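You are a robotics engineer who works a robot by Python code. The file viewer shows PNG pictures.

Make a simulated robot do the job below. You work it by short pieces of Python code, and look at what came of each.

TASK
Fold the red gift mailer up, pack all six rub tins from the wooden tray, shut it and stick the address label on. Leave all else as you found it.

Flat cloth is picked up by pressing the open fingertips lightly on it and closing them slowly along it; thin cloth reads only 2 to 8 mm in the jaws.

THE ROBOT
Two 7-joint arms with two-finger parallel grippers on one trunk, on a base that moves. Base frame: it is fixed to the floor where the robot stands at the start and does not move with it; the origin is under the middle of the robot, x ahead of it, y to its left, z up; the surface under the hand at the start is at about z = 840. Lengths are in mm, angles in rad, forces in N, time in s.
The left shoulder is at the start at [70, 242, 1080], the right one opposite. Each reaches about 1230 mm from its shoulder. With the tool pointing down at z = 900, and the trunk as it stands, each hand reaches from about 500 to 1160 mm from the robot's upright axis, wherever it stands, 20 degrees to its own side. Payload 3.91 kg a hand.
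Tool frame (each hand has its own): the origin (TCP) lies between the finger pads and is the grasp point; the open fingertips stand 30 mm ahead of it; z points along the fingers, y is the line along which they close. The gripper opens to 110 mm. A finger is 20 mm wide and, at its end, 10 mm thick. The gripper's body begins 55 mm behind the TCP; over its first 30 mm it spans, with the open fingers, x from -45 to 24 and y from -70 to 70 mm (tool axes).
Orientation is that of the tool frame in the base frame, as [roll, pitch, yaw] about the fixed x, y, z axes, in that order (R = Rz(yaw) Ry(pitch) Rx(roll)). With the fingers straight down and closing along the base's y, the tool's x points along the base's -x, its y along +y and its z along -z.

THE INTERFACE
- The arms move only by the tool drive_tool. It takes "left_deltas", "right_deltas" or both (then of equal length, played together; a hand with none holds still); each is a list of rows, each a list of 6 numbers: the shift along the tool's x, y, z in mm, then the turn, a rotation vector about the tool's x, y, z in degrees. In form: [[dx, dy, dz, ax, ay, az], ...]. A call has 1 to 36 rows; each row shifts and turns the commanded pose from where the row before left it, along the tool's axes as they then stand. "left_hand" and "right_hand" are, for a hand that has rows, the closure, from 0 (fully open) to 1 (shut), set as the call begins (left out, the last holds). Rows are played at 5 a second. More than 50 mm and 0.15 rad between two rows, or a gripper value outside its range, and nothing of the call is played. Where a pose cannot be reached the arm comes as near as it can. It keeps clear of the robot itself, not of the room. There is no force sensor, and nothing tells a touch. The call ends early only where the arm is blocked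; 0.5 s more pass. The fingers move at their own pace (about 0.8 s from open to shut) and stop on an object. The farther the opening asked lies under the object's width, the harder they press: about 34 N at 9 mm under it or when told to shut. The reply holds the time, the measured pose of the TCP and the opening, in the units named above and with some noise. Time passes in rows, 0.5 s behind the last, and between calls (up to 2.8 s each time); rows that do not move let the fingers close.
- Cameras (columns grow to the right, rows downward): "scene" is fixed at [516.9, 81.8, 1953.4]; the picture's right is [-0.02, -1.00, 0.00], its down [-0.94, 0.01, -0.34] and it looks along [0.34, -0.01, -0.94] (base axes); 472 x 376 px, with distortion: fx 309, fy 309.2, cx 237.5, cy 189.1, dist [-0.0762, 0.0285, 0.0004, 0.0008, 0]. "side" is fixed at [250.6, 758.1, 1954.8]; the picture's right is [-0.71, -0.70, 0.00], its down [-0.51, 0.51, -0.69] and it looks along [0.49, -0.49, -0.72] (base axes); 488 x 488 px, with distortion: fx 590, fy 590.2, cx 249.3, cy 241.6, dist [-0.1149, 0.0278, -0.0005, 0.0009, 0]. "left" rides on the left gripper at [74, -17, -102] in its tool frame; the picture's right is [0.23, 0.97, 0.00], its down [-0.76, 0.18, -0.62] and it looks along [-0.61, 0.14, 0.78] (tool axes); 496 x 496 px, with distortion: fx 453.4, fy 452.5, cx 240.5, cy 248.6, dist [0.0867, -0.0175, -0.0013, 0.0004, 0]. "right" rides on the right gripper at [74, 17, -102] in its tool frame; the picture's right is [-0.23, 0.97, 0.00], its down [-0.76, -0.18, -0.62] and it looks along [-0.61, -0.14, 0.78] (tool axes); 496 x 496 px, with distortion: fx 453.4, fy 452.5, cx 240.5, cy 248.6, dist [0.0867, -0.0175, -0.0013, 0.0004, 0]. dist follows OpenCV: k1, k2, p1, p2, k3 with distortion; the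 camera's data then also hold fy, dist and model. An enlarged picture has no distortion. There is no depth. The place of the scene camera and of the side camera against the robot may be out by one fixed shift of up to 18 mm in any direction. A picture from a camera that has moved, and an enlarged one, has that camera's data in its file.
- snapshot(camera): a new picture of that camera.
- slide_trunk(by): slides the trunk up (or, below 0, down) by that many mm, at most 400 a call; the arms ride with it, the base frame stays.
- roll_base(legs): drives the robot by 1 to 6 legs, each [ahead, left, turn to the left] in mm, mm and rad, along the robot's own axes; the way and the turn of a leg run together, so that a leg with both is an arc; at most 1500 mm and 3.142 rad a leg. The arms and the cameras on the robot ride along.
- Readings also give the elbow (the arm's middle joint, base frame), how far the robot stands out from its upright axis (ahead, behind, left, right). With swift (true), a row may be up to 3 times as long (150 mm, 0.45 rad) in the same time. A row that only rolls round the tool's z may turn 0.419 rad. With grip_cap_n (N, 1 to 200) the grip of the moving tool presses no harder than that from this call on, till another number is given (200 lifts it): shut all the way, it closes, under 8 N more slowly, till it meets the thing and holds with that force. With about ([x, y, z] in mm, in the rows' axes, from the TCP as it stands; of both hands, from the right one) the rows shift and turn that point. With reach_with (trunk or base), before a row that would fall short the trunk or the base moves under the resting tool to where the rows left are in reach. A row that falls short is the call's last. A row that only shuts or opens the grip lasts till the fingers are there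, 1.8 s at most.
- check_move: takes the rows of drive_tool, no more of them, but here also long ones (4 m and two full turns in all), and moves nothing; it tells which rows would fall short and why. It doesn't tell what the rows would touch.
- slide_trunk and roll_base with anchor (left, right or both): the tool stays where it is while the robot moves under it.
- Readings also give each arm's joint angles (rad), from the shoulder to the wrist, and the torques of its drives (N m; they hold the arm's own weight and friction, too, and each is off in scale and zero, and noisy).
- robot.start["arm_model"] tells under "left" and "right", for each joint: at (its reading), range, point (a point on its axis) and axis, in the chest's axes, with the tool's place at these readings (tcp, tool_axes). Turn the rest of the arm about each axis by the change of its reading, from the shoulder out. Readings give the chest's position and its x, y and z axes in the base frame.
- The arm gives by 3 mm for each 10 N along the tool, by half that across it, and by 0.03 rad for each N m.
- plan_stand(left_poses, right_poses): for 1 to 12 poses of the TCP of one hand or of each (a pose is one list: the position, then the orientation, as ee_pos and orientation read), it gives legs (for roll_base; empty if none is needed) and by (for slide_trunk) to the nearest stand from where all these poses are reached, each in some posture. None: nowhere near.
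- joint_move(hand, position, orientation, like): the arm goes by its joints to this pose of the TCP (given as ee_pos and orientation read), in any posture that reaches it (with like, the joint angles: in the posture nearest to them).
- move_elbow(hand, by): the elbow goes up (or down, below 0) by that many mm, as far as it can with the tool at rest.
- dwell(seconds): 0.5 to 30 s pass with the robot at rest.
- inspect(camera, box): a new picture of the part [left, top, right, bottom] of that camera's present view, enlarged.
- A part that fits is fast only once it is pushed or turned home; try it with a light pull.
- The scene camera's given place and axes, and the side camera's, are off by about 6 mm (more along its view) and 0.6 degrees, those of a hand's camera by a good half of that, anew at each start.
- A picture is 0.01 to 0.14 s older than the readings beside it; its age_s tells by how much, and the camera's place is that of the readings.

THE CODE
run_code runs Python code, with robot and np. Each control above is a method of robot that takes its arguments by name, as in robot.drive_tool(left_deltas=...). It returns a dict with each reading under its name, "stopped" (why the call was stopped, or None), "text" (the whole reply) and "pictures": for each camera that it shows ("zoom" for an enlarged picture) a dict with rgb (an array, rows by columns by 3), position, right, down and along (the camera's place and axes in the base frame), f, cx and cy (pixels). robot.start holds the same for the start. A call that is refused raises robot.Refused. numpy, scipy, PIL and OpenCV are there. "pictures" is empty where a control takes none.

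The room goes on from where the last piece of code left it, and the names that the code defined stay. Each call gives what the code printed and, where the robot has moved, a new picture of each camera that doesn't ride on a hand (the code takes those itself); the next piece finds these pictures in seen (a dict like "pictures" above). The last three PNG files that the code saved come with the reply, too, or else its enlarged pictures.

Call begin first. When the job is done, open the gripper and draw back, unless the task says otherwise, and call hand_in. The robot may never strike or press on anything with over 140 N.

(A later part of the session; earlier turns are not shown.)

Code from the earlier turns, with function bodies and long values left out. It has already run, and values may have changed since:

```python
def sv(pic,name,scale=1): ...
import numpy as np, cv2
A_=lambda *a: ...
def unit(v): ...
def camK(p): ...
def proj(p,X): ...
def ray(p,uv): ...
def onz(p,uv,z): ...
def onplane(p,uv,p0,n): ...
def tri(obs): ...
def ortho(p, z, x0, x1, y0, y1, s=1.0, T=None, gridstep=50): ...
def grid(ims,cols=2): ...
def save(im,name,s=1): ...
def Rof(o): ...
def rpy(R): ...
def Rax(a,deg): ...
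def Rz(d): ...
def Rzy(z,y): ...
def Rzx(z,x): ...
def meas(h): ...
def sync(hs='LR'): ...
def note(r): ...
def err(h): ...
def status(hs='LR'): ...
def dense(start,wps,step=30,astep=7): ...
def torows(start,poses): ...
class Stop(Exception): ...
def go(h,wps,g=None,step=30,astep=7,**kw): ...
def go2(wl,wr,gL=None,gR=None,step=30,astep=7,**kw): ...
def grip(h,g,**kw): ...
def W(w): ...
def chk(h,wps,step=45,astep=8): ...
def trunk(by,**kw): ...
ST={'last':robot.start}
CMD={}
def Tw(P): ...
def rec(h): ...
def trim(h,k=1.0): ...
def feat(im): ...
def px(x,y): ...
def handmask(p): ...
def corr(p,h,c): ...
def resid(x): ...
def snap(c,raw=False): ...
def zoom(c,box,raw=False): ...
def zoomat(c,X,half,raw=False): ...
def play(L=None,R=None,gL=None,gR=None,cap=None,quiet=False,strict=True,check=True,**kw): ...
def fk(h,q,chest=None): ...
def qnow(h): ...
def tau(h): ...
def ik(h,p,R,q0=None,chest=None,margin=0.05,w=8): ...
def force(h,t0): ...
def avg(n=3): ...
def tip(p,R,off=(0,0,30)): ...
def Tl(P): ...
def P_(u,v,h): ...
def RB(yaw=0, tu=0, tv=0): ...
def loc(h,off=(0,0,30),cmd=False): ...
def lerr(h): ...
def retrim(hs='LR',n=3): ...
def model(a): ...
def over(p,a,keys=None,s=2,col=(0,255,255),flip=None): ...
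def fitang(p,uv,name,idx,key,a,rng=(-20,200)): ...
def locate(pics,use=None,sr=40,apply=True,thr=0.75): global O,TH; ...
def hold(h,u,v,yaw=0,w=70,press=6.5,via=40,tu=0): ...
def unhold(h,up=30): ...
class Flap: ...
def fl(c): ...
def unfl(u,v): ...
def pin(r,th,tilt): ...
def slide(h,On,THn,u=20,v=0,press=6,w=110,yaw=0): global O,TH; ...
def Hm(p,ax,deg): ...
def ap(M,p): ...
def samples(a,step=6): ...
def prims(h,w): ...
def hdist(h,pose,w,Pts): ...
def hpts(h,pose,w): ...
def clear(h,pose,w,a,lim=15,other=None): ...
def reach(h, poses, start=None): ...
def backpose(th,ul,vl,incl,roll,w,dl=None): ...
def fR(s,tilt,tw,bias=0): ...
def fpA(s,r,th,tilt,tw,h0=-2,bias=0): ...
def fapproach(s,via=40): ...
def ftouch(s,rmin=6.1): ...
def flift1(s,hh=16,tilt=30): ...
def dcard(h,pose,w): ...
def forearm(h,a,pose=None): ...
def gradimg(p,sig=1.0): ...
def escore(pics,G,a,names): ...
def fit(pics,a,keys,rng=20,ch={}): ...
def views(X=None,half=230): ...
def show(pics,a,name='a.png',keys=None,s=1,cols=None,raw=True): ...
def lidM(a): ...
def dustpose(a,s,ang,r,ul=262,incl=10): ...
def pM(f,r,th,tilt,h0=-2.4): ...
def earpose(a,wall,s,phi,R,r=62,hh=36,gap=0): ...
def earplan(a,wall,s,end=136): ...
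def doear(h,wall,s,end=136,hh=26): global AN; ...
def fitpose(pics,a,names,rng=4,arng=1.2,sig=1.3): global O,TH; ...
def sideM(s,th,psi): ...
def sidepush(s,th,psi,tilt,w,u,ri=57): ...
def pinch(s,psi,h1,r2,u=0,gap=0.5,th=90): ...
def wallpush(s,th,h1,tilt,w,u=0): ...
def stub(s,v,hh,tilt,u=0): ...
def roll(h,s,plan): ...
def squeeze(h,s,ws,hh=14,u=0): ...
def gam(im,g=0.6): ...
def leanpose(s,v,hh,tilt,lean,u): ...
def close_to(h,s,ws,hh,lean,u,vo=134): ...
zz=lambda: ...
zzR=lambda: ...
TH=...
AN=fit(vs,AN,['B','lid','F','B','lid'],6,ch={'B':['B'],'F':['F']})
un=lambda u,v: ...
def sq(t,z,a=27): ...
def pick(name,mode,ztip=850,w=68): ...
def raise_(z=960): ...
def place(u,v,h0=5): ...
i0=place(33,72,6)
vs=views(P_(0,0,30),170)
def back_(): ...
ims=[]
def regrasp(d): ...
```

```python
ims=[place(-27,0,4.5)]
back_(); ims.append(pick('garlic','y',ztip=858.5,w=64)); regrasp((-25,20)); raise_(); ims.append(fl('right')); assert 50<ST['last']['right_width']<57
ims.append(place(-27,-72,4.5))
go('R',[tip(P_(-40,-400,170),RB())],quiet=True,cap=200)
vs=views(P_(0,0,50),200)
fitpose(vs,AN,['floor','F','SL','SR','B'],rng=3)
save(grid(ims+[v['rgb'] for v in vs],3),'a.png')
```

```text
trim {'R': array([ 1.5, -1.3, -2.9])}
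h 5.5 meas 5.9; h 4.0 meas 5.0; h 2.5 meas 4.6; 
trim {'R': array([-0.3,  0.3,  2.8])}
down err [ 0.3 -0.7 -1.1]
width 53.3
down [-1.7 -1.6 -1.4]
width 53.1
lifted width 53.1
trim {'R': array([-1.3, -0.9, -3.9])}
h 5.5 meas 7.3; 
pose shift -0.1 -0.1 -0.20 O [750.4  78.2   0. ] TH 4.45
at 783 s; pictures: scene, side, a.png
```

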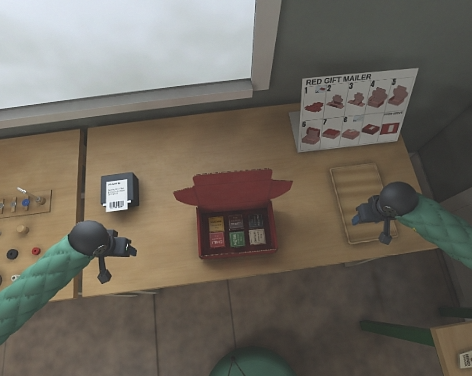

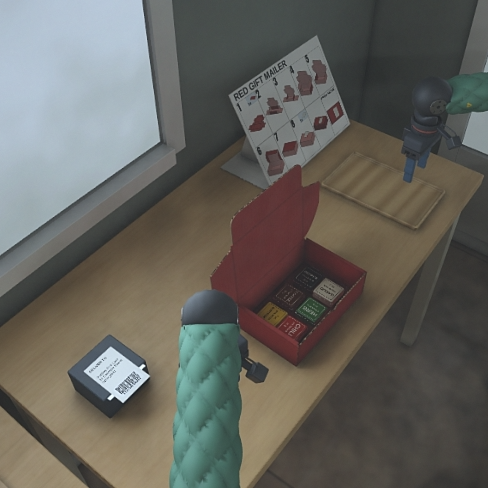

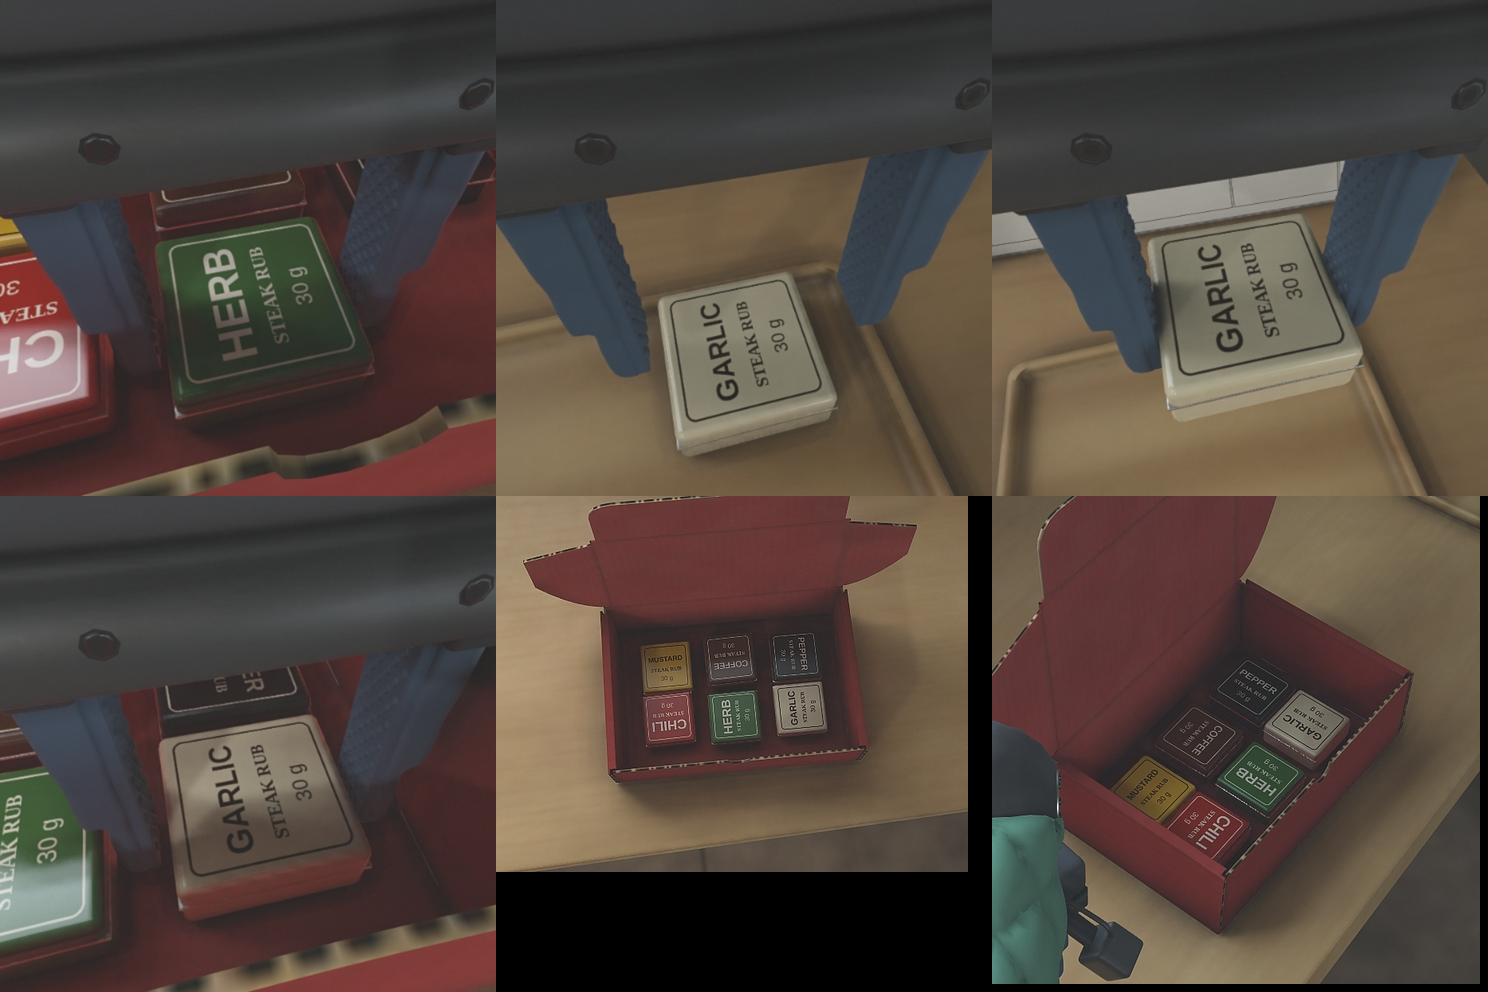

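```python
vs=views(P_(60,0,170),230)
AN=fit(vs,AN,['B','lid','T','DL','DR','lid','T'],6,ch={'B':['B','lid']})
def tuckM(a,T=None): return lidM(a)@Hm((326,0,-1.1),(0,-1,0),a['T'] if T is None else T)
def tuckpose(a,v,r,T=None,side=1):
    M=tuckM(a,T); c=ap(M,(326+r,v,-1.1)); return tip(P_(*c),Rz(TH)@Rzx(-M[:3,0],A_(0,side,0)))
def dustpush(a,s,phi,r=54,ul=258):
    R=RB(0,-20*(1-0.6*np.clip(phi/122,0,1)),-s*65)
    M=lidM(a)@Hm((0,s*119,-1.1),(s,0,0),phi); c=P_(*ap(M,(ul,s*(119+r),-1.1))); n=Rz(TH)@M[:3,:3]@A_(0,0,-1)
    sup=10*abs(n@R[:,0])+10*abs(n@R[:,1]); return tip(c+n*(1.2+sup),R)
Lg=tuckpose(AN,-60,16)
print(reach('L',[tip(P_(0,200,300),RB(-45)),tuckpose(AN,-60,100),Lg])); print(clear('L',Lg,30,AN))
PH=[-15,0,15,30,45,60,75,90,101,112,122]
DP=[dustpush(AN,-1,p) for p in PH]
for ph,p in zip(PH,DP): print(ph,clear('R',p,0,dict(AN,DR=max(ph,0)),other=('L',Lg,3)))
print(reach('R',DP)); show(vs,AN,raw=False,s=1.5)
```

```text
{'B': 86.0, 'lid': -1.0, 'DR': -1.0, 'FL': 88.0, 'DL': 2.0, 'T': 4.0, 'BL': 91.0, 'BR': 86.0, 'F': 89.0, 'FR': 88.0, 'SL': 90, 'IL': 180, 'SR': 90, 'IR': 180}
every row is in reach
f+/T 15, f-/T 15
-15 f+/DR 15
0 f+/DR 1, f-/DR 2
15 f+/DR 1, f-/DR 3
30 f+/DR 1, f-/DR 4
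45 f+/DR 1, f-/DR 5
60 f+/DR 1, f-/DR 5
75 f+/DR 1, f-/DR 6
90 f+/DR 1, f-/DR 5
101 f+/DR 1, f-/DR 5
112 f+/DR 1, f-/DR 5
122 f+/DR 2, f-/DR 5
every row is in reach
at 783 s; pictures: scene, side, a.png
```

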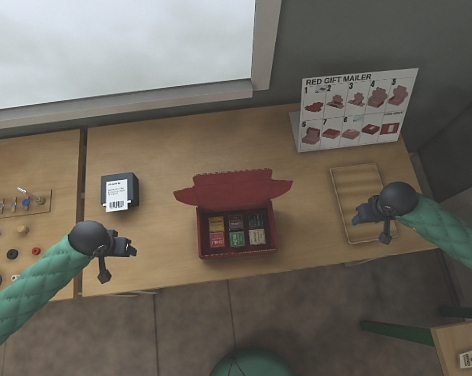

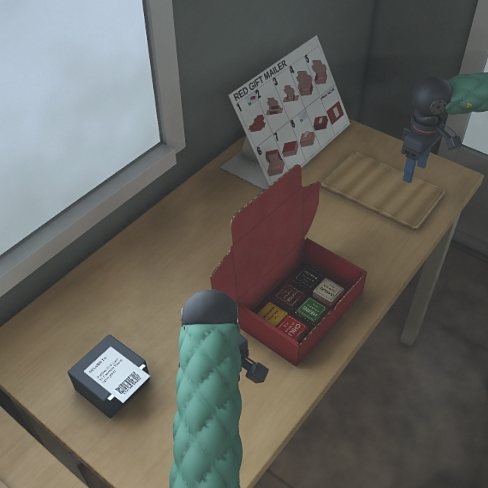

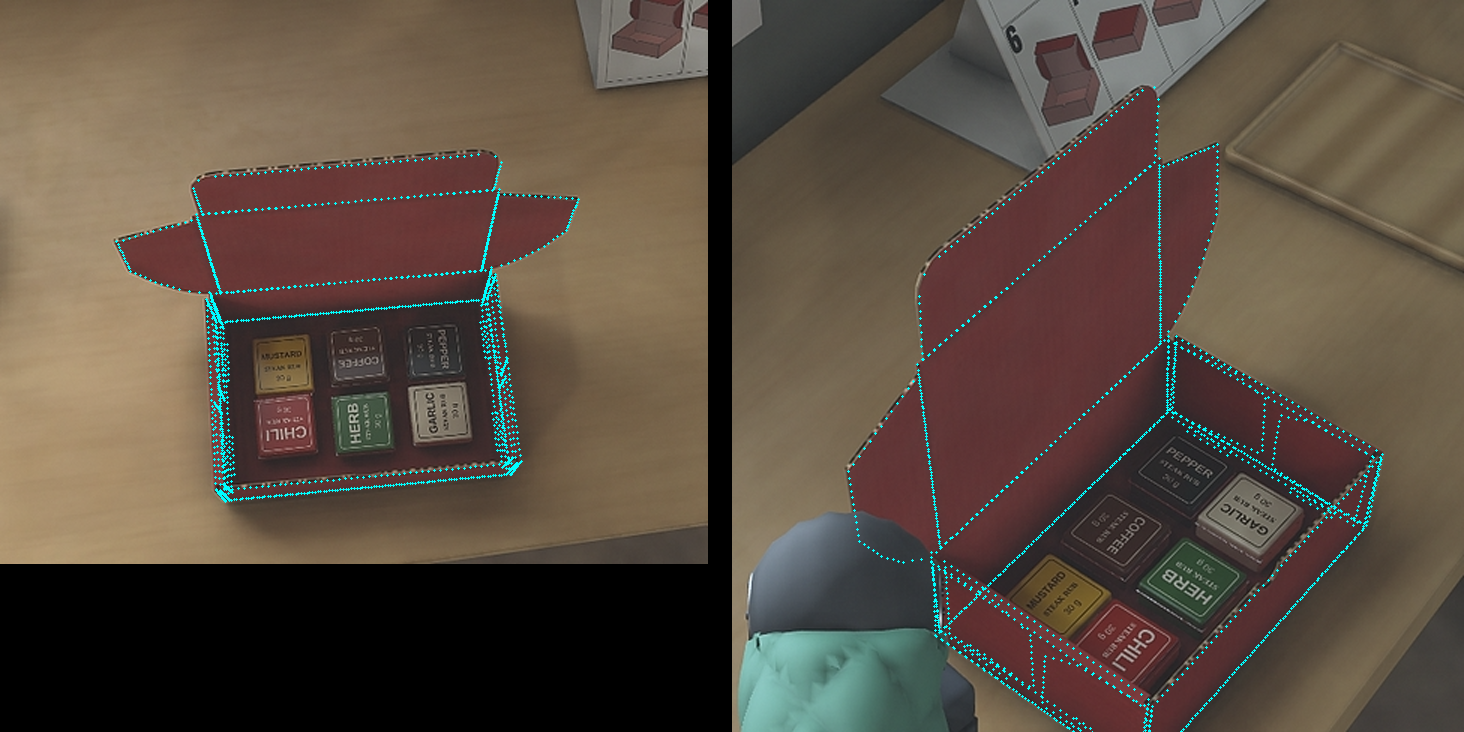

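```python
go('L',[tip(P_(-20,300,300),RB(-30)),tip(P_(20,150,350),RB(-70)),tuckpose(AN,-60,100)],g=W(36),quiet=True); retrim('L',2)
go('L',[tuckpose(AN,-60,85),Lg],step=12,quiet=True); i0=snap('left')
grip('L',W(10),quiet=True); grip('L',1,quiet=True); print(ST['last']['left_width'])
p0=DP[0]
go('R',[(p0[0]+Rz(TH)@A_(0,-70,15),p0[1])],g=1,quiet=True); retrim('R',2)
go('R',[p0],step=15,quiet=True)
go('R',DP[1:8],step=9,quiet=True); i1=snap('right')
go('R',DP[8:],step=7); i2=snap('right'); v2=views(P_(60,0,130),230)
go('R',DP[-2:3:-1],step=15,quiet=True); i3=snap('right')
vs=views(P_(60,0,130),230)
AN=fit([i3]+vs,dict(AN,DR=82),['DR'],15)
save(grid([over(i1,dict(AN,DR=90),None,1,flip=1),over(i2,dict(AN,DR=122),None,1,flip=1),over(i3,AN,None,1,flip=1),over(v2[0],dict(AN,DR=122),None,1)]+[over(v,AN,None,1) for v in vs],3),'a.png')
```

```text
trim {'L': array([-0.2, -1.9,  2. ])}
2.2
trim {'R': array([1.3, 1.8, 2. ])}
R t=804 p [ 812.1  -46.  1030.2] err [ 0.8 -2.2 -1.3] [-0.1 -0.   0.1] w 0.3 q [1.19, 0.69, -1.3, 1.58, -0.82, 1.03, -2.78] elb [ 477. -562. 1124.]
{'B': 86.0, 'lid': -1.0, 'DR': 75.0, 'FL': 88.0, 'DL': 2.0, 'T': 4.0, 'BL': 91.0, 'BR': 86.0, 'F': 89.0, 'FR': 88.0, 'SL': 90, 'IL': 180, 'SR': 90, 'IR': 180}
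at 806 s; pictures: scene, side, a.png
```

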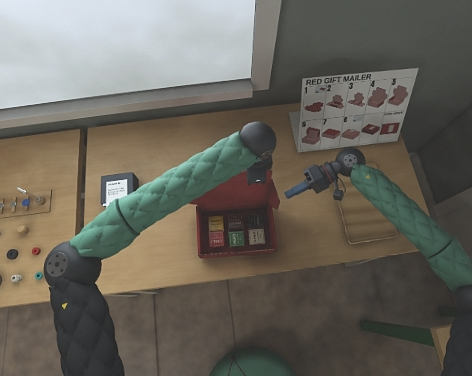

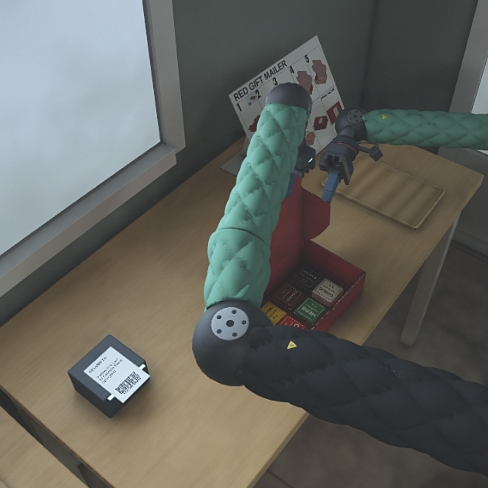

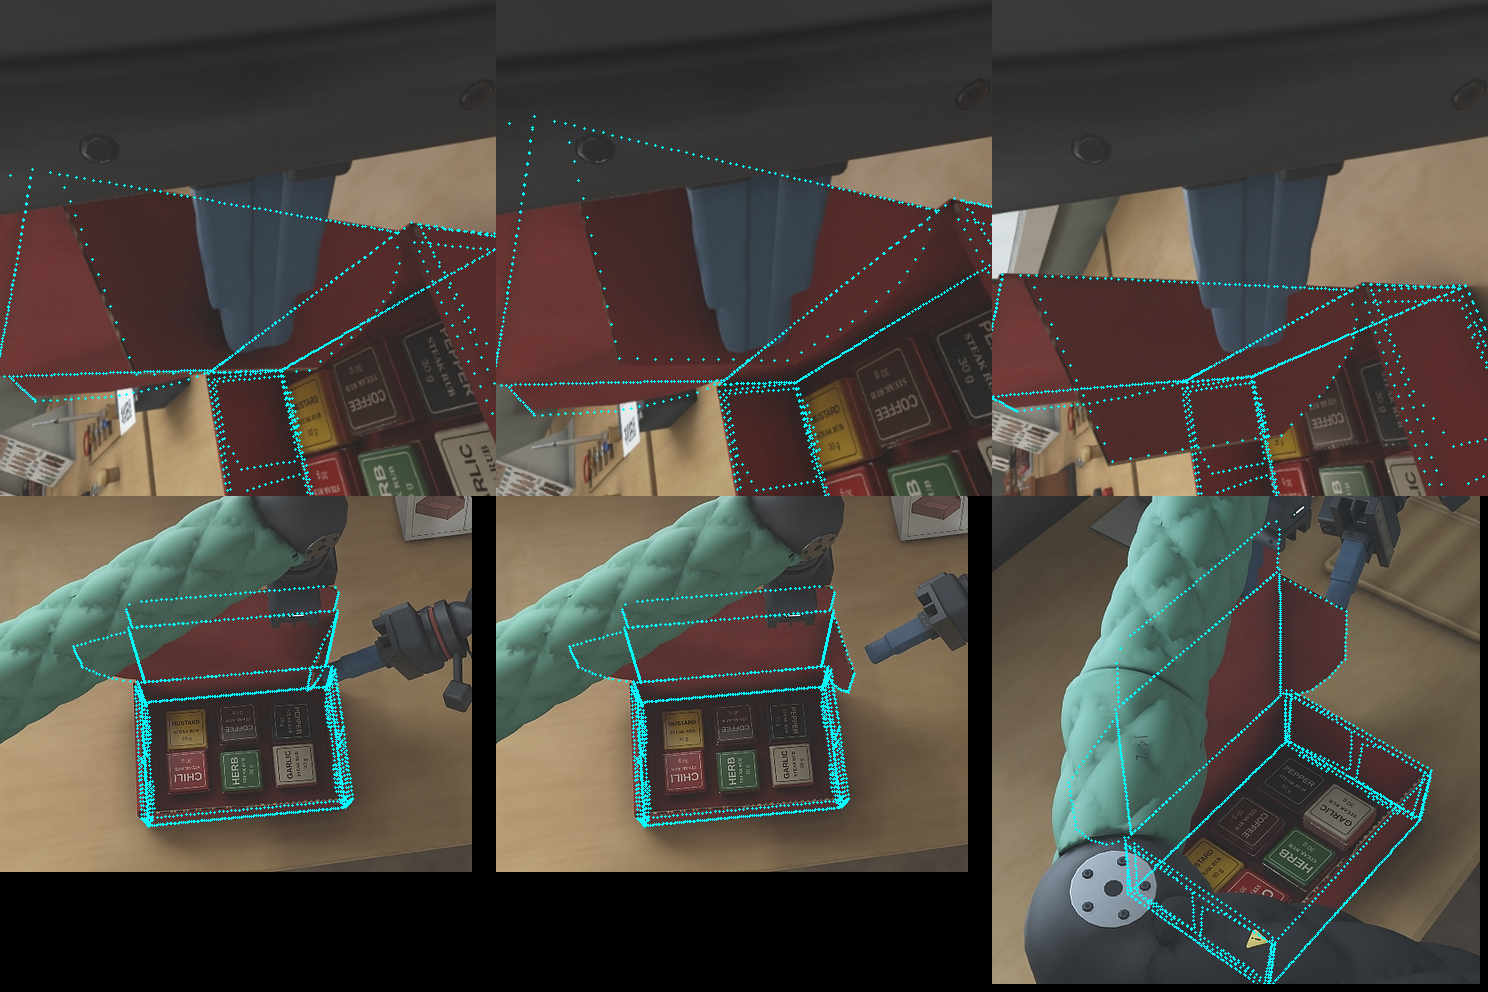

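```python
go('R',[dustpush(AN,-1,p) for p in [75,90,105,118,127,134]],step=8,quiet=True)
go('R',[dustpush(AN,-1,p) for p in [118,100,80,60]],step=15,quiet=True); i3=snap('right')
vs=views(P_(60,0,130),230)
AN=fit([i3]+vs,dict(AN,DR=84),['DR'],12)
save(grid([over(i3,AN,None,1,flip=1)]+[over(v,AN,None,1) for v in vs],3),'a.png')
Rg=tuckpose(AN,60,16,side=1)
print(reach('R',[tip(P_(0,-250,300),RB(-30)),tip(P_(20,-150,350),RB(-70))]))
print(clear('R',Rg,30,AN))
DPL=[dustpush(AN,1,p) for p in [-15,0,15,30,45,60,75,90,105,118,127,133]]
for p in DPL[::3]: print(clear('L',p,0,AN,other=('R',Rg,3)), Tl(p[0]+p[1]@[0,0,-190]), p[0]+p[1]@[0,0,-190])
```

```text
{'B': 86.0, 'lid': -1.0, 'DR': 86.0, 'FL': 88.0, 'DL': 2.0, 'T': 4.0, 'BL': 91.0, 'BR': 86.0, 'F': 89.0, 'FR': 88.0, 'SL': 90, 'IL': 180, 'SR': 90, 'IR': 180}
every row is in reach
f+/T 15, f-/T 15
 [ 198.5  355.5 1099.6] [ 920.7  448.1 1099.6]
f+/DL 0, f-/DL -0 [ 145.4  361.9 1104.9] [ 867.3  450.3 1104.9]
 [  96.   333.4 1109.6] [ 820.2  418.1 1109.6]
body/DL -6 [  78.   300.1 1111. ] [ 804.9  383.4 1111. ]
at 811 s; pictures: scene, side, a.png
```

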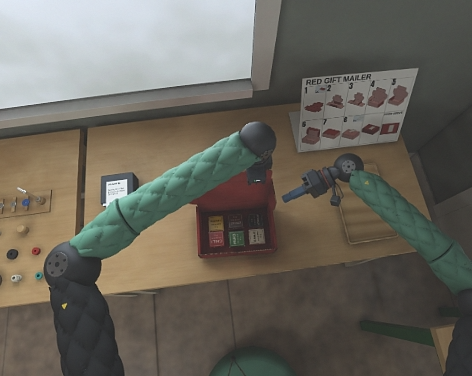

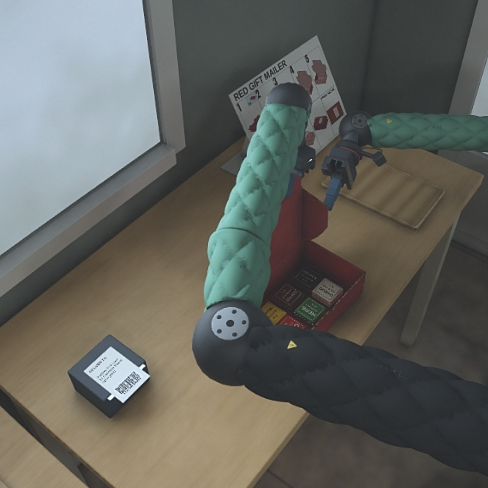

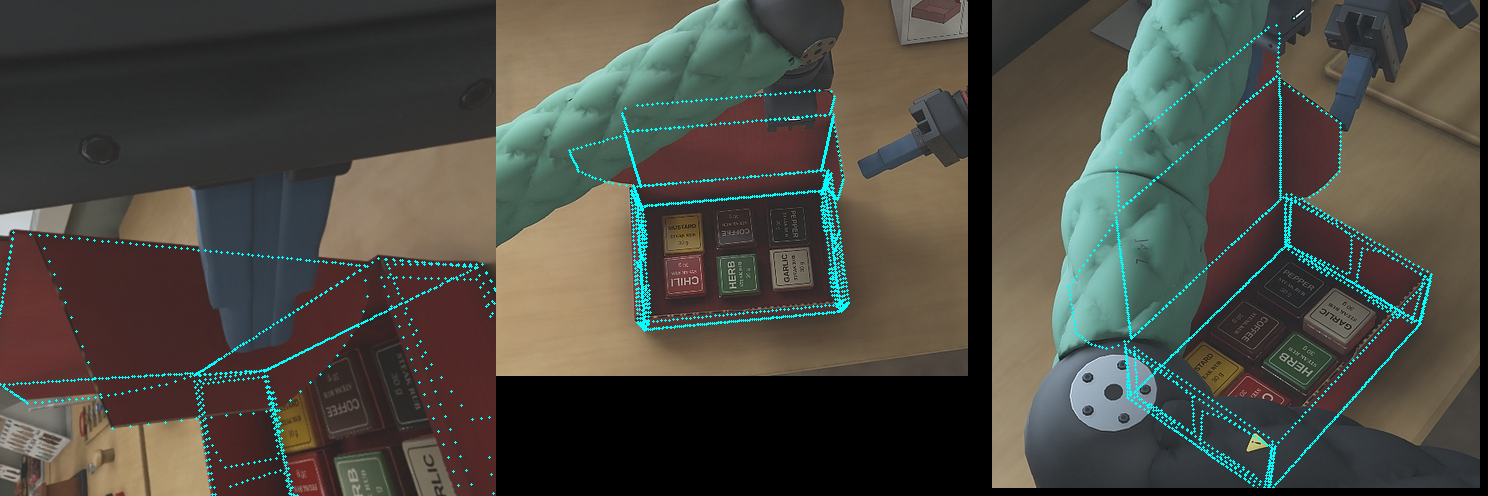

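```python
go('R',[(CMD['R'][0]+Rz(TH)@A_(-30,-90,20),None),tip(P_(-20,-330,260),RB(0,0,20))],quiet=True)
grip('L',W(30),quiet=True)
go('L',[tuckpose(AN,-60,100)+(15,),tip(P_(20,200,350),RB(-60)),tip(P_(0,380,260),RB(0,0,-25))],quiet=True)
vs=views(P_(60,0,150),230); fitpose(vs,AN,['floor','F','SL','SR','B'],rng=3)
AN=fit(vs,AN,['B','lid','T','DL','DR','lid','T'],6,ch={'B':['B','lid']})
Rg=tuckpose(AN,50,16)
go('R',[tip(P_(0,-250,330),RB(-30)),tip(P_(30,-100,350),RB(-70)),tuckpose(AN,50,100)],g=W(36),quiet=True); retrim('R',2)
TT=[15,30,45,60,75,90,100,108]
print(reach('R',[Rg]+[tuckpose(AN,50,16,T) for T in TT]))
for T in TT: print(T,clear('R',tuckpose(AN,50,16,T),3,dict(AN,T=T,DL=86)))
show(vs,AN,raw=False,s=1.5)
```

```text
pose shift 4.1 0.8 -0.40 O [754.5  79.3   0. ] TH 4.05
{'B': 86.0, 'lid': 0.0, 'DR': 84.0, 'FL': 88.0, 'DL': 1.0, 'T': 3.0, 'BL': 91.0, 'BR': 86.0, 'F': 89.0, 'FR': 88.0, 'SL': 90, 'IL': 180, 'SR': 90, 'IR': 180}
trim {'R': array([-1. ,  1.4, -2.3])}
right hand would fall short: row 9 (row 9: joint 3, 5 at its end (1 is at the shoulder); short by 7.0 mm and 0.14 rad; another posture of the arm reaches the last pose; with reach_with the robot looks for a place from which the rows are in reach)
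15 f+/T 1, f-/T 1
30 f+/T 1, f-/T 2
45 f+/T 1, f-/T 1
60 f+/T 1, f-/T 1
75 f+/T 1, f-/T 1
90 f+/T 1, f-/T 1
100 f-/lid 13, f+/T 1, f-/T 1
108 f-/lid 11, f+/T 1, f-/T 2
at 827 s; pictures: scene, side, a.png
```

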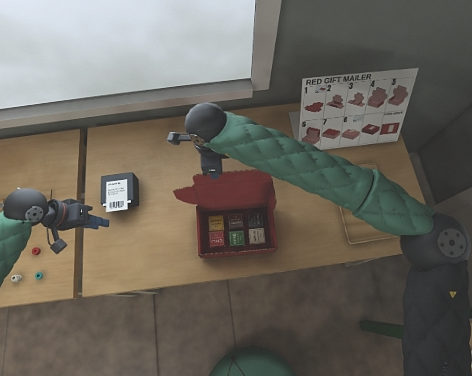

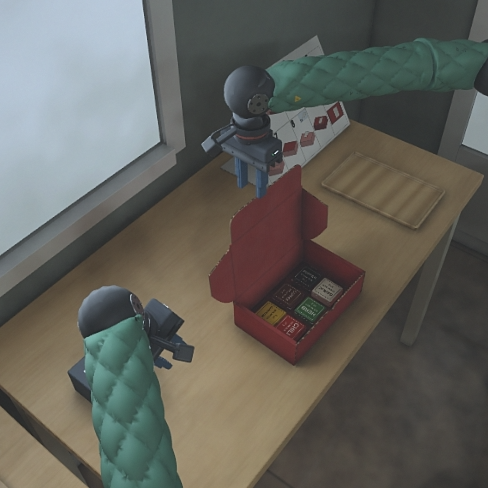

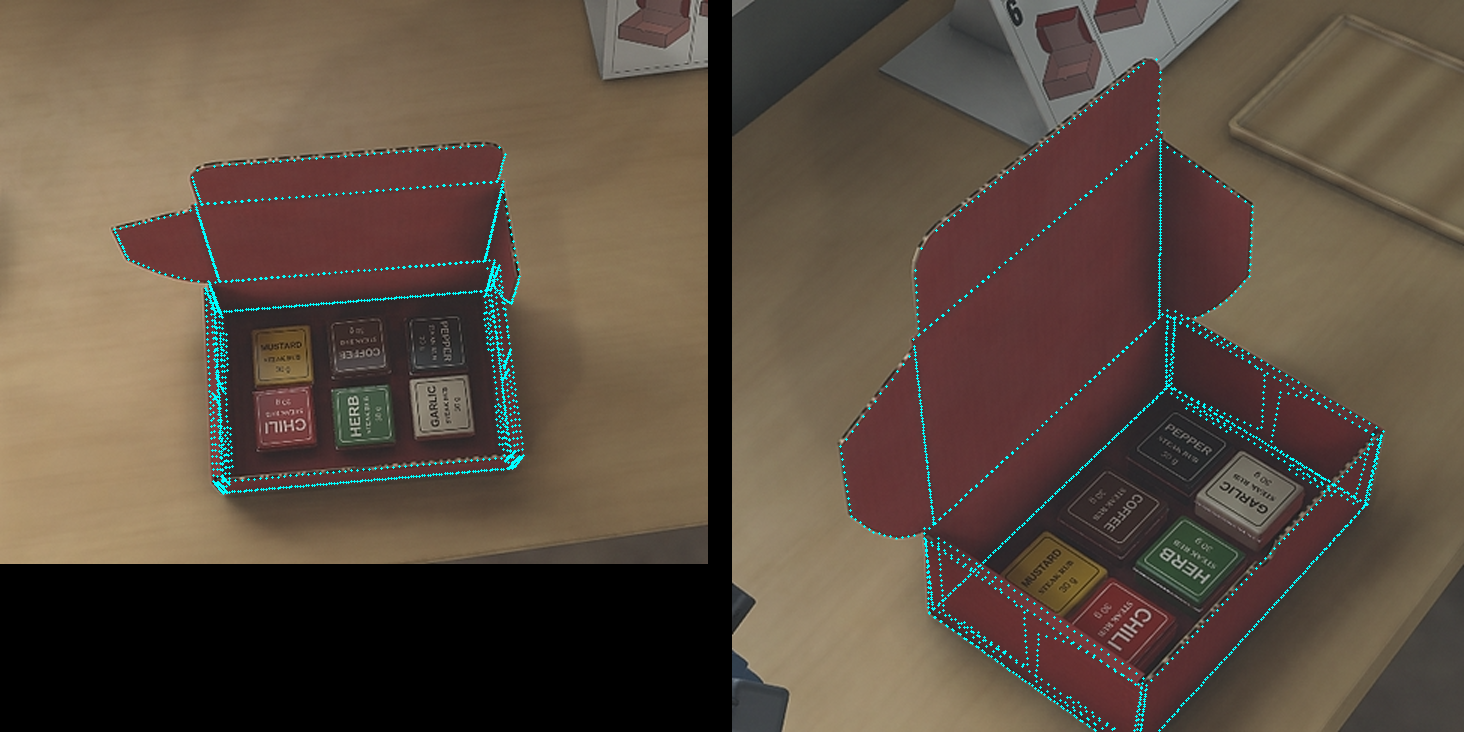

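```python
go('R',[tuckpose(AN,50,85),Rg],step=12,quiet=True)
grip('R',W(10),quiet=True); grip('R',1,quiet=True); print(ST['last']['right_width'])
DPL=[dustpush(AN,1,p) for p in [-15,0,15,30,45,60,75,90,105,118,126,132]]
p0=DPL[0]
go('L',[(p0[0]+Rz(TH)@A_(0,70,15),p0[1])],g=1,quiet=True); retrim('L',2)
go('L',[p0],step=15,quiet=True)
go('L',DPL[1:8],step=9,quiet=True)
go('L',DPL[8:],step=7); i2=snap('left')
go('L',DPL[-2:4:-1],step=15,quiet=True); i3=snap('left')
vs=views(P_(60,0,130),230)
AN=fit([i3]+vs,dict(AN,DL=84),['DL'],15)
save(grid([over(i2,dict(AN,DL=132),None,1,flip=1),over(i3,AN,None,1,flip=1)]+[over(v,AN,None,1) for v in vs],2),'a.png')
```

```text
2.5
trim {'L': array([-1.1,  2. , -1.3])}
L t=840 p [ 800.   201.1 1031.1] err [0.9 0.  0.6] [-0.1 -0.2  0. ] w 0.2 q [1.08, 0.92, -1.18, 1.66, 2.34, -1.04, 0.34] elb [ 388.  654. 1126.]
{'B': 86.0, 'lid': 0.0, 'DR': 84.0, 'FL': 88.0, 'DL': 87.0, 'T': 3.0, 'BL': 91.0, 'BR': 86.0, 'F': 89.0, 'FR': 88.0, 'SL': 90, 'IL': 180, 'SR': 90, 'IR': 180}
at 842 s; pictures: scene, side, a.png
```

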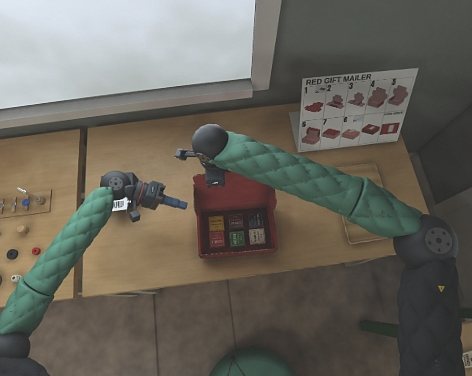

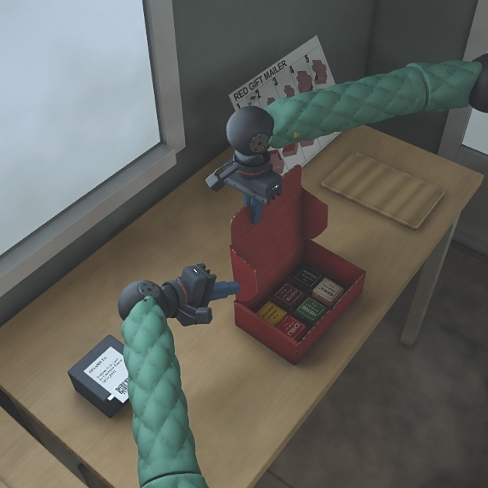

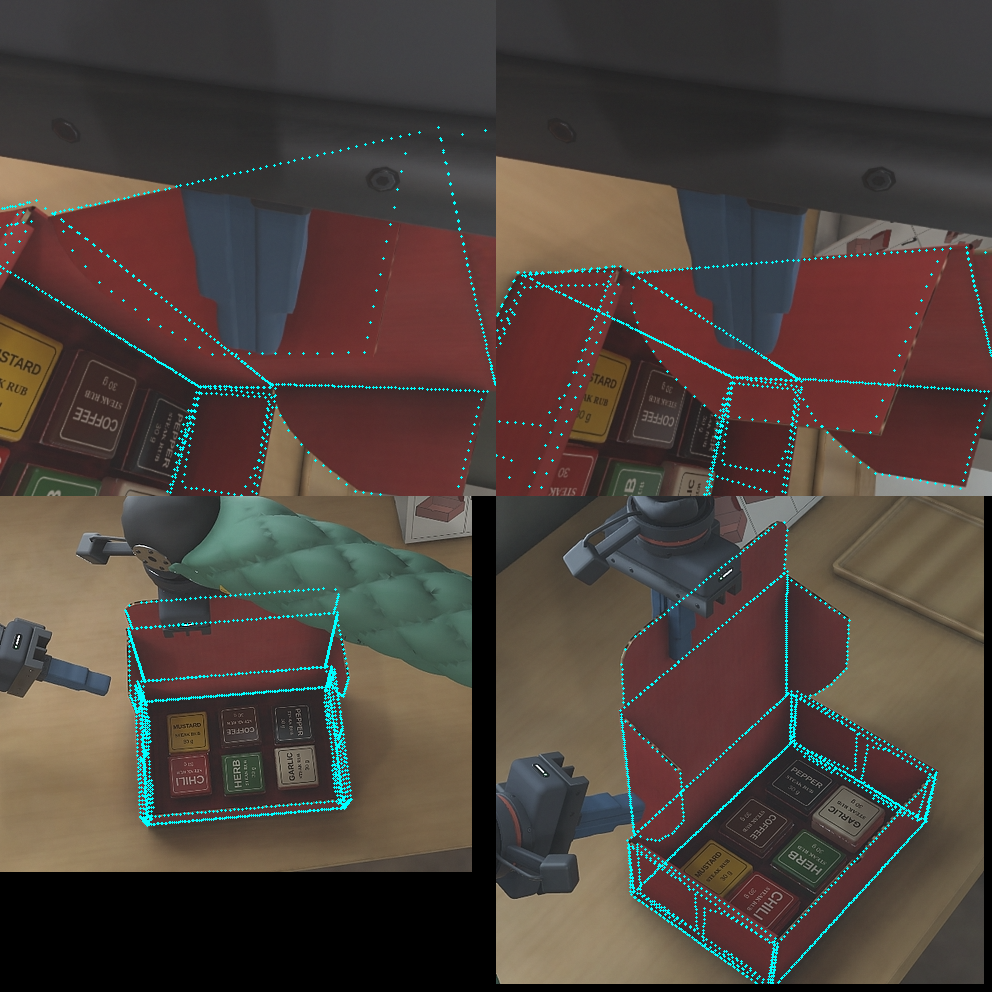

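```python
Rl=RB(0,0,-68); OFr=(0,10,30)
go('L',[(CMD['L'][0]+Rz(TH)@A_(-30,40,-20),None),tip(P_(-5,135,105),Rl,OFr),tip(P_(-5,128,86),Rl,OFr)],quiet=True); retrim('L',2)
for hh in [80,78,76,74.5]:
    go('L',tip(P_(-5,128,hh),Rl,OFr),quiet=True); print(hh,loc('L',OFr))
r=note(robot.move_elbow(hand='right',by=-120)); status('R')
def tk(T,lid): return tuckpose(dict(AN,lid=lid),50,16,T)
TT=[(15,-1),(30,-2),(45,-3),(60,-4),(75,-5),(90,-6),(100,-6),(108,-6)]
print(reach('R',[tk(*q) for q in TT]))
for T,l in TT[3:]: print(T,clear('R',tk(T,l),3,dict(AN,T=T,lid=l),other=('L',meas('L'),0)))
```

```text
trim {'L': array([ 0.4, -0.9,  1.1])}
80 [ -3.2 127.4  80.1]
78 [ -4.8 128.7  77.3]
76 [ -4.7 128.7  76.9]
74.5 [ -3.  127.7  76.1]
R t=848 p [ 852.7  133.6 1128.7] err [-0.1 -2.8  0.3] [-0.6  0.1  0. ] w 2.2 q [1.44, 0.16, -1.27, 1.35, -1.77, 1.82, -0.5] elb [ 607. -296. 1220.]
right hand would fall short: row 8 (row 8: joint 3, 5 at its end (1 is at the shoulder); short by 3.0 mm and 0.052 rad; another posture of the arm reaches the last pose; with reach_with the robot looks for a place from which the rows are in reach)
60 f+/T 1, f-/T 1
75 f+/T 1, f-/T 1
90 f+/T 1, f-/T 1
100 f-/lid 13, f+/T 1, f-/T 1
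108 f-/lid 11, f+/T 2, f-/T 1
at 848 s; pictures: scene, side
```

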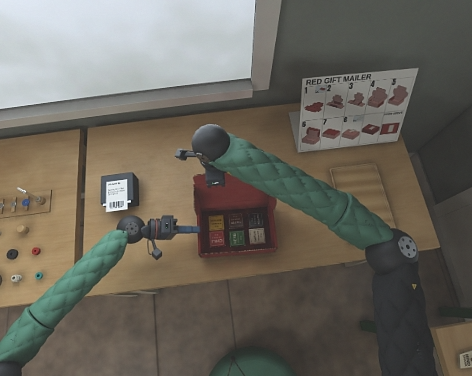

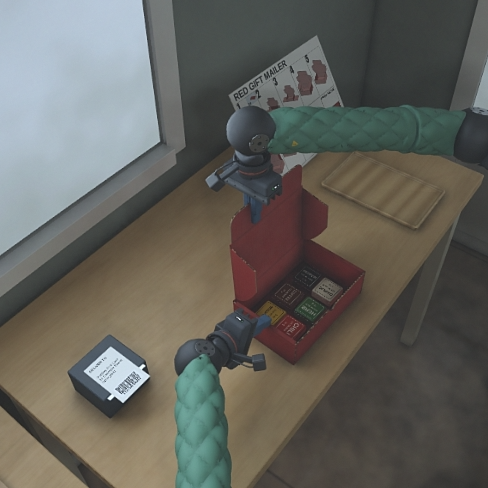

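```python
TT=[(15,-1),(30,-2),(45,-4),(60,-6),(75,-8),(90,-9),(100,-10),(106,-11)]
print(reach('R',[tk(*q) for q in TT]))
go('R',[tk(*q) for q in TT],step=10,astep=5); print(ST['last']['right_width'],lerr('L'))
v1=views(P_(40,0,150),230)
go('R',[tk(95,-7),tk(82,-3),tk(68,0)],astep=5,quiet=True)
grip('R',W(20),quiet=True); grip('R',W(40),quiet=True)
go('R',[tuckpose(dict(AN,lid=0),50,105,68)],step=12,quiet=True)
go('R',[tip(P_(-40,-100,320),RB(-90,35,0)),tip(P_(-30,-300,280),RB(-70,10,0))],quiet=True)
vs=views(P_(40,0,150),230); fitpose(vs,AN,['floor','F','SL','SR','B'],rng=3)
AN=fit(vs,dict(AN,T=68),['B','lid','T','DL','DR','lid','T'],12,ch={'B':['B'],'lid':['lid','DL','DR']})
save(grid([over(v,dict(AN,T=106,lid=-11),None,1) for v in v1]+[over(v,AN,None,1) for v in vs],2),'a.png')
```

```text
every row is in reach
R t=853 p [ 836.7  133.1 1077.6] err [-0.4 -2.2  1.2] [-0.1 -0.   0.6] w 2.2 q [2.04, -0.12, -2.53, 1.82, -2.87, 1.46, 1.03] elb [ 562. -156. 1494.]
2.2 [2.3 0.9 2. ]
pose shift 3.4 -0.4 0.40 O [757.9  79.2   0. ] TH 4.45
{'B': 74.0, 'lid': 17.0, 'DR': 83.0, 'FL': 88.0, 'DL': 82.0, 'T': 62.0, 'BL': 91.0, 'BR': 86.0, 'F': 89.0, 'FR': 88.0, 'SL': 90, 'IL': 180, 'SR': 90, 'IR': 180}
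at 862 s; pictures: scene, side, a.png
```

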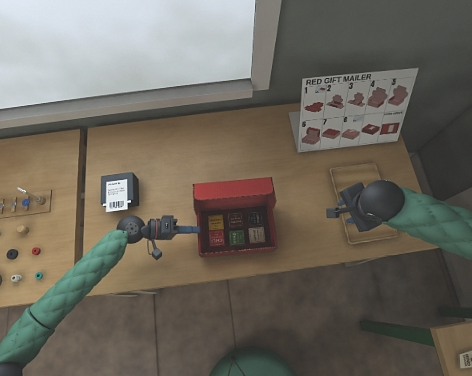

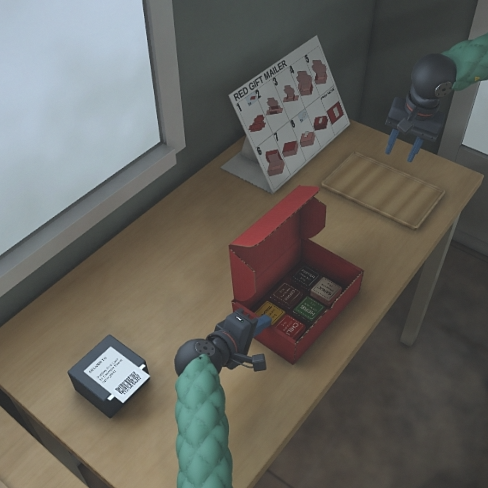

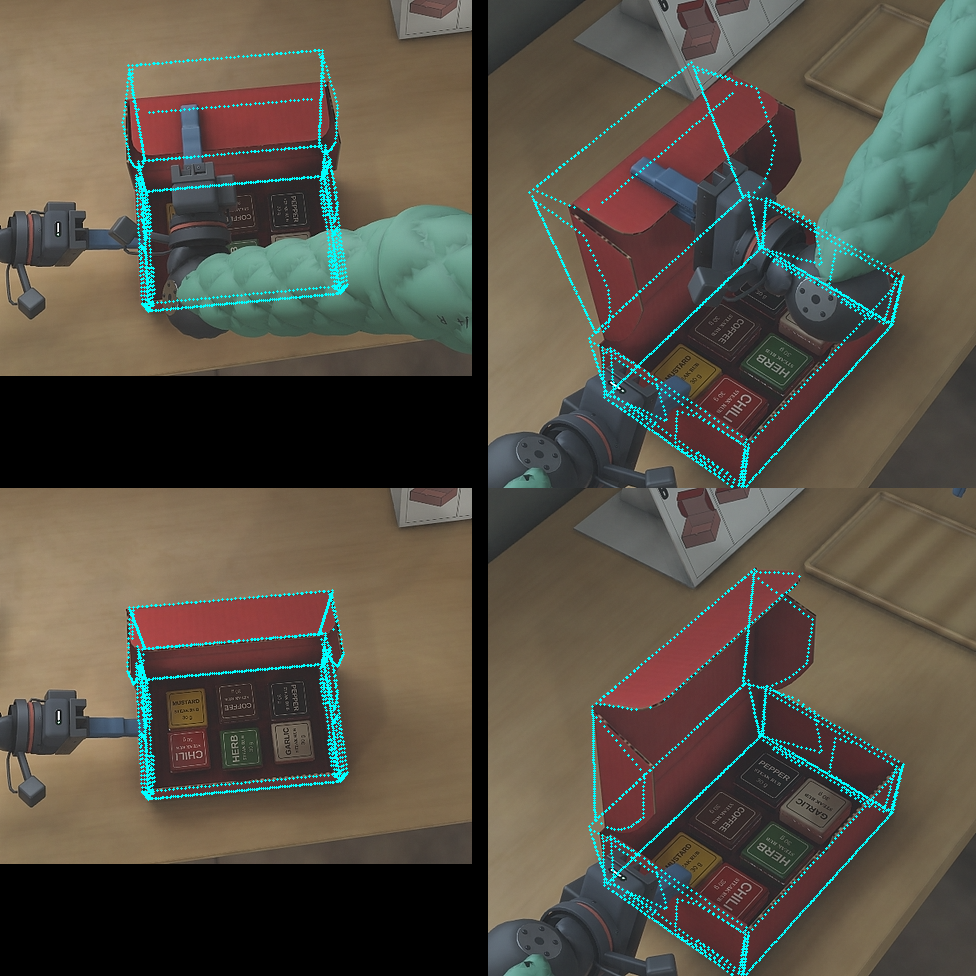

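```python
z1=zoomat('side',P_(80,125,60),70); z2=zoomat('scene',P_(85,125,70),50); z3=zoomat('scene',P_(85,-125,70),50)
O=A_(756,79.3,0); TH=4.3
AN=fit(vs,dict(AN,B=84,lid=4,T=65),['lid','T','DL','DR','lid','T'],8,ch={'lid':['lid','DL','DR']})
save(gam(grid([z1['rgb'],z2['rgb'],z3['rgb'],over(z1,AN,None,1),over(vs[0],AN,None,1),over(vs[1],AN,None,1)],3),0.7),'a.png')
```

```text
{'B': 84, 'lid': 2.0, 'DR': 84.0, 'FL': 88.0, 'DL': 85.0, 'T': 67.0, 'BL': 91.0, 'BR': 86.0, 'F': 89.0, 'FR': 88.0, 'SL': 90, 'IL': 180, 'SR': 90, 'IR': 180}
at 862 s; pictures: a.png
```

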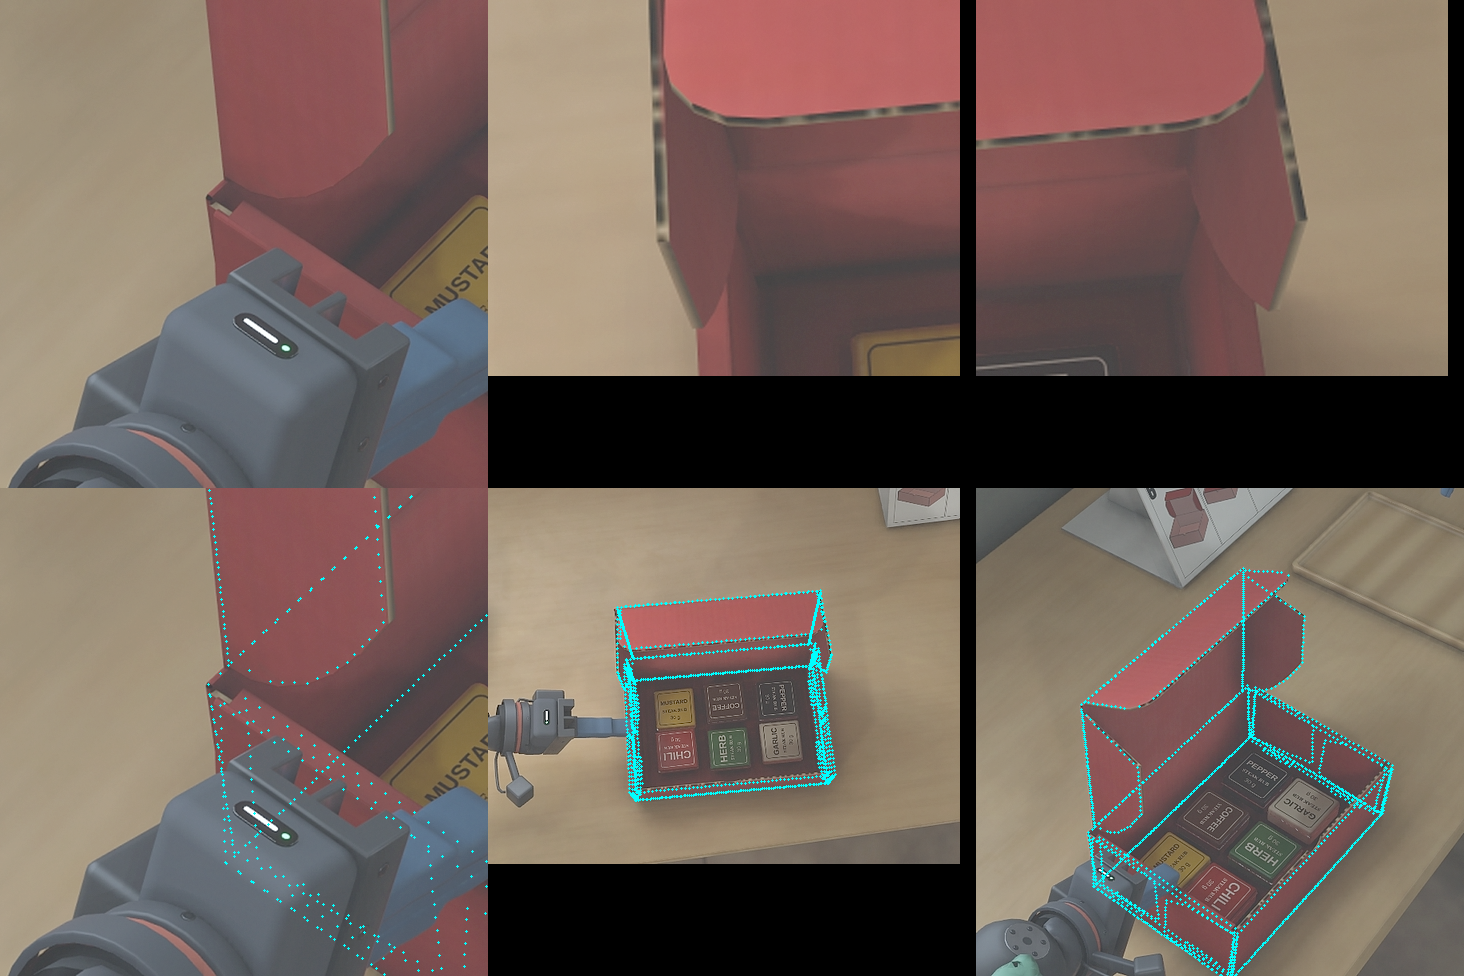

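```python
def lidpinch(al,T,B=87,r1=52,r2=33,gap=0,v=0,w=None):
    a=dict(AN,B=B,lid=180-al-B,T=T)
    C1=ap(lidM(a),(326-r1,v,-2.4)); C2=ap(tuckM(a),(326+r2,v,-2.4-gap))
    d=C1-C2; ww=np.linalg.norm(d); y=d/ww; R=Rz(TH)@Rzy(np.cross([0,1.,0],y),y)
    w=ww if w is None else w
    return tip(P_(*(C1-y*w/2)),R),w,a
p,w,a=lidpinch(96,67,B=84,gap=6); print(w,p[1])
go('L',[tip(P_(-5,129,84),Rl,OFr),tip(P_(-25,131.5,82),Rl,OFr),tip(P_(-25,131.5,74.5),Rl,OFr)],step=5,quiet=True)
r=note(robot.move_elbow(hand='right',by=-200)); status('R')
plan=[(99,84),(92,85),(85,87),(78,88),(70,89),(62,89),(55,89),(48,89)]
PP=[lidpinch(al,67,B=B,gap=4,w=80) for al,B in plan]
for q in PP: print(clear('R',q[0],80,q[2],other=('L',meas('L'),0)))
p0=PP[0][0]
go('R',[(p0[0]-p0[1][:,2]*70,p0[1])],g=W(80),quiet=True); retrim('R',2)
go('R',[p0],step=10,quiet=True); v0=zoomat('side',P_(60,0,200),130)
go('R',[q[0] for q in PP[1:6]],step=8,astep=4)
a=PP[5][2]; vs=views(P_(20,0,130),180)
save(gam(grid([v0['rgb'],over(vs[0],a,None,1),over(vs[1],a,None,1),fl('left'),vs[0]['rgb'],vs[1]['rgb']],3),0.8),'a.png')
```

```text
77.19701909610099 [[-0.1  0.3 -1. ]
 [ 1.   0.  -0.1]
 [ 0.  -1.  -0.3]]
R t=866 p [ 739.7 -223.3 1154.7] err [-0.8 -0.9  2.6] [-0.2  0.   0.1] w 40.5 q [1.56, 0.91, -1.42, 1.99, -1.68, 1.61, -0.92] elb [ 433. -646. 1282.]
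f+/lid 1, f-/T 8
f+/lid 1, f-/T 8
f+/lid 1, f-/T 8
f+/lid 1, f-/T 8
f+/lid 1, f-/T 8
f+/lid 1, f-/T 8
f+/lid 1, f-/T 8
f+/lid 1, f-/T 8
CHECK: right hand would fall short: row 10, 11, 12, 13 (row 10: joint 3, 6 at its end (1 is at the shoulder); short by 30.0 mm and 0.122 rad; no clear posture reaches the last pose from here; it does with the base 300.0 mm ahead and 0.0 to the left; with reach_with the robot looks for a place from which the rows are in reach)
Traceback (most recent call last):
  File "code89", line 14, in <module>
    go('R',[(p0[0]-p0[1][:,2]*70,p0[1])],g=W(80),quiet=True); retrim('R',2)
    ~~^^^^^^^^^^^^^^^^^^^^^^^^^^^^^^^^^^^^^^^^^^^^^^^^^^^^^^
Stop: unreachable
at 866 s; pictures: scene, side
```

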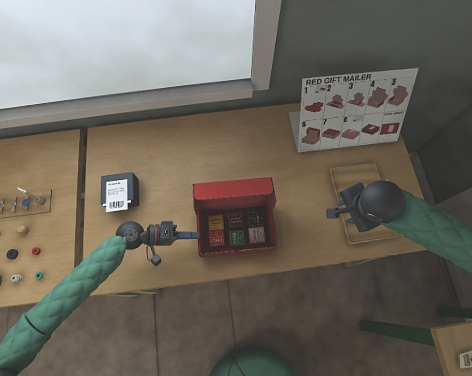

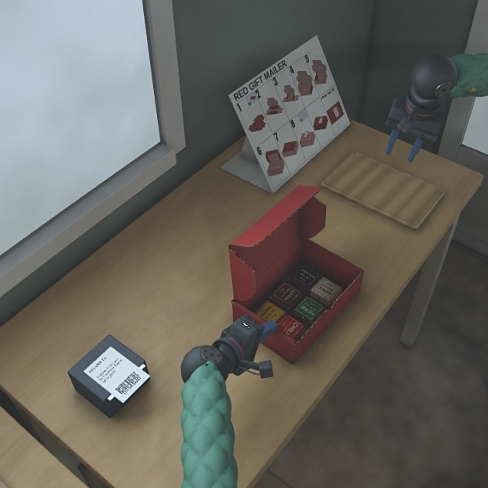

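```python
def lidpush(al,r1,dirdeg,w,B=87,T=67,v=0):
    a=dict(AN,B=B,lid=180-al-B,T=T); C1=ap(lidM(a),(326-r1,v,-2.4))
    t=np.radians(dirdeg); z=A_(np.cos(t),0,np.sin(t)); R=Rz(TH)@Rzx(z,A_(0,1,0))
    return tip(P_(*C1),R,(0,w/2,30)),w,a
plan=[(99,25,-97,84),(94,25,-97,84),(86,25,-97,86),(78,25,-97,88),(70,25,-99,89),(62,27,-103,89),(55,32,-108,89),(48,42,-110,89),(44,50,-110,89)]
PP=[lidpush(al,r1,d,104,B) for al,r1,d,B in plan]
for q,pl in zip(PP,plan): print(pl,clear('R',q[0],104,q[2],other=('L',meas('L'),0)))
p0=PP[0][0]; pa=(p0[0]+A_(0,0,72),p0[1])
q=lidpinch(44,67,B=89,gap=4); print(q[1],np.degrees(np.arctan2(q[0][1][2,2],q[0][1][0,2])))
print(reach('R',[pa]+[q[0] for q in PP]+[lidpinch(44,67)[0],lidpinch(38,110)[0],lidpinch(16,110)[0]]))
```

```text
(99, 25, -97, 84) f+/lid 0, f+/T 0
(94, 25, -97, 84) f+/lid 1, f+/T 3
(86, 25, -97, 86) f+/lid 2, f+/T 6
(78, 25, -97, 88) f+/lid 2, f+/T 9
(70, 25, -99, 89) f+/lid 2, f+/T 13
(62, 27, -103, 89) f+/lid 2
(55, 32, -108, 89) f+/lid 2
(48, 42, -110, 89) f+/lid 1
(44, 50, -110, 89) f+/lid 2
75.79410629906404 -110.95366880189448
every row is in reach
at 866 s; pictures: scene, side
```

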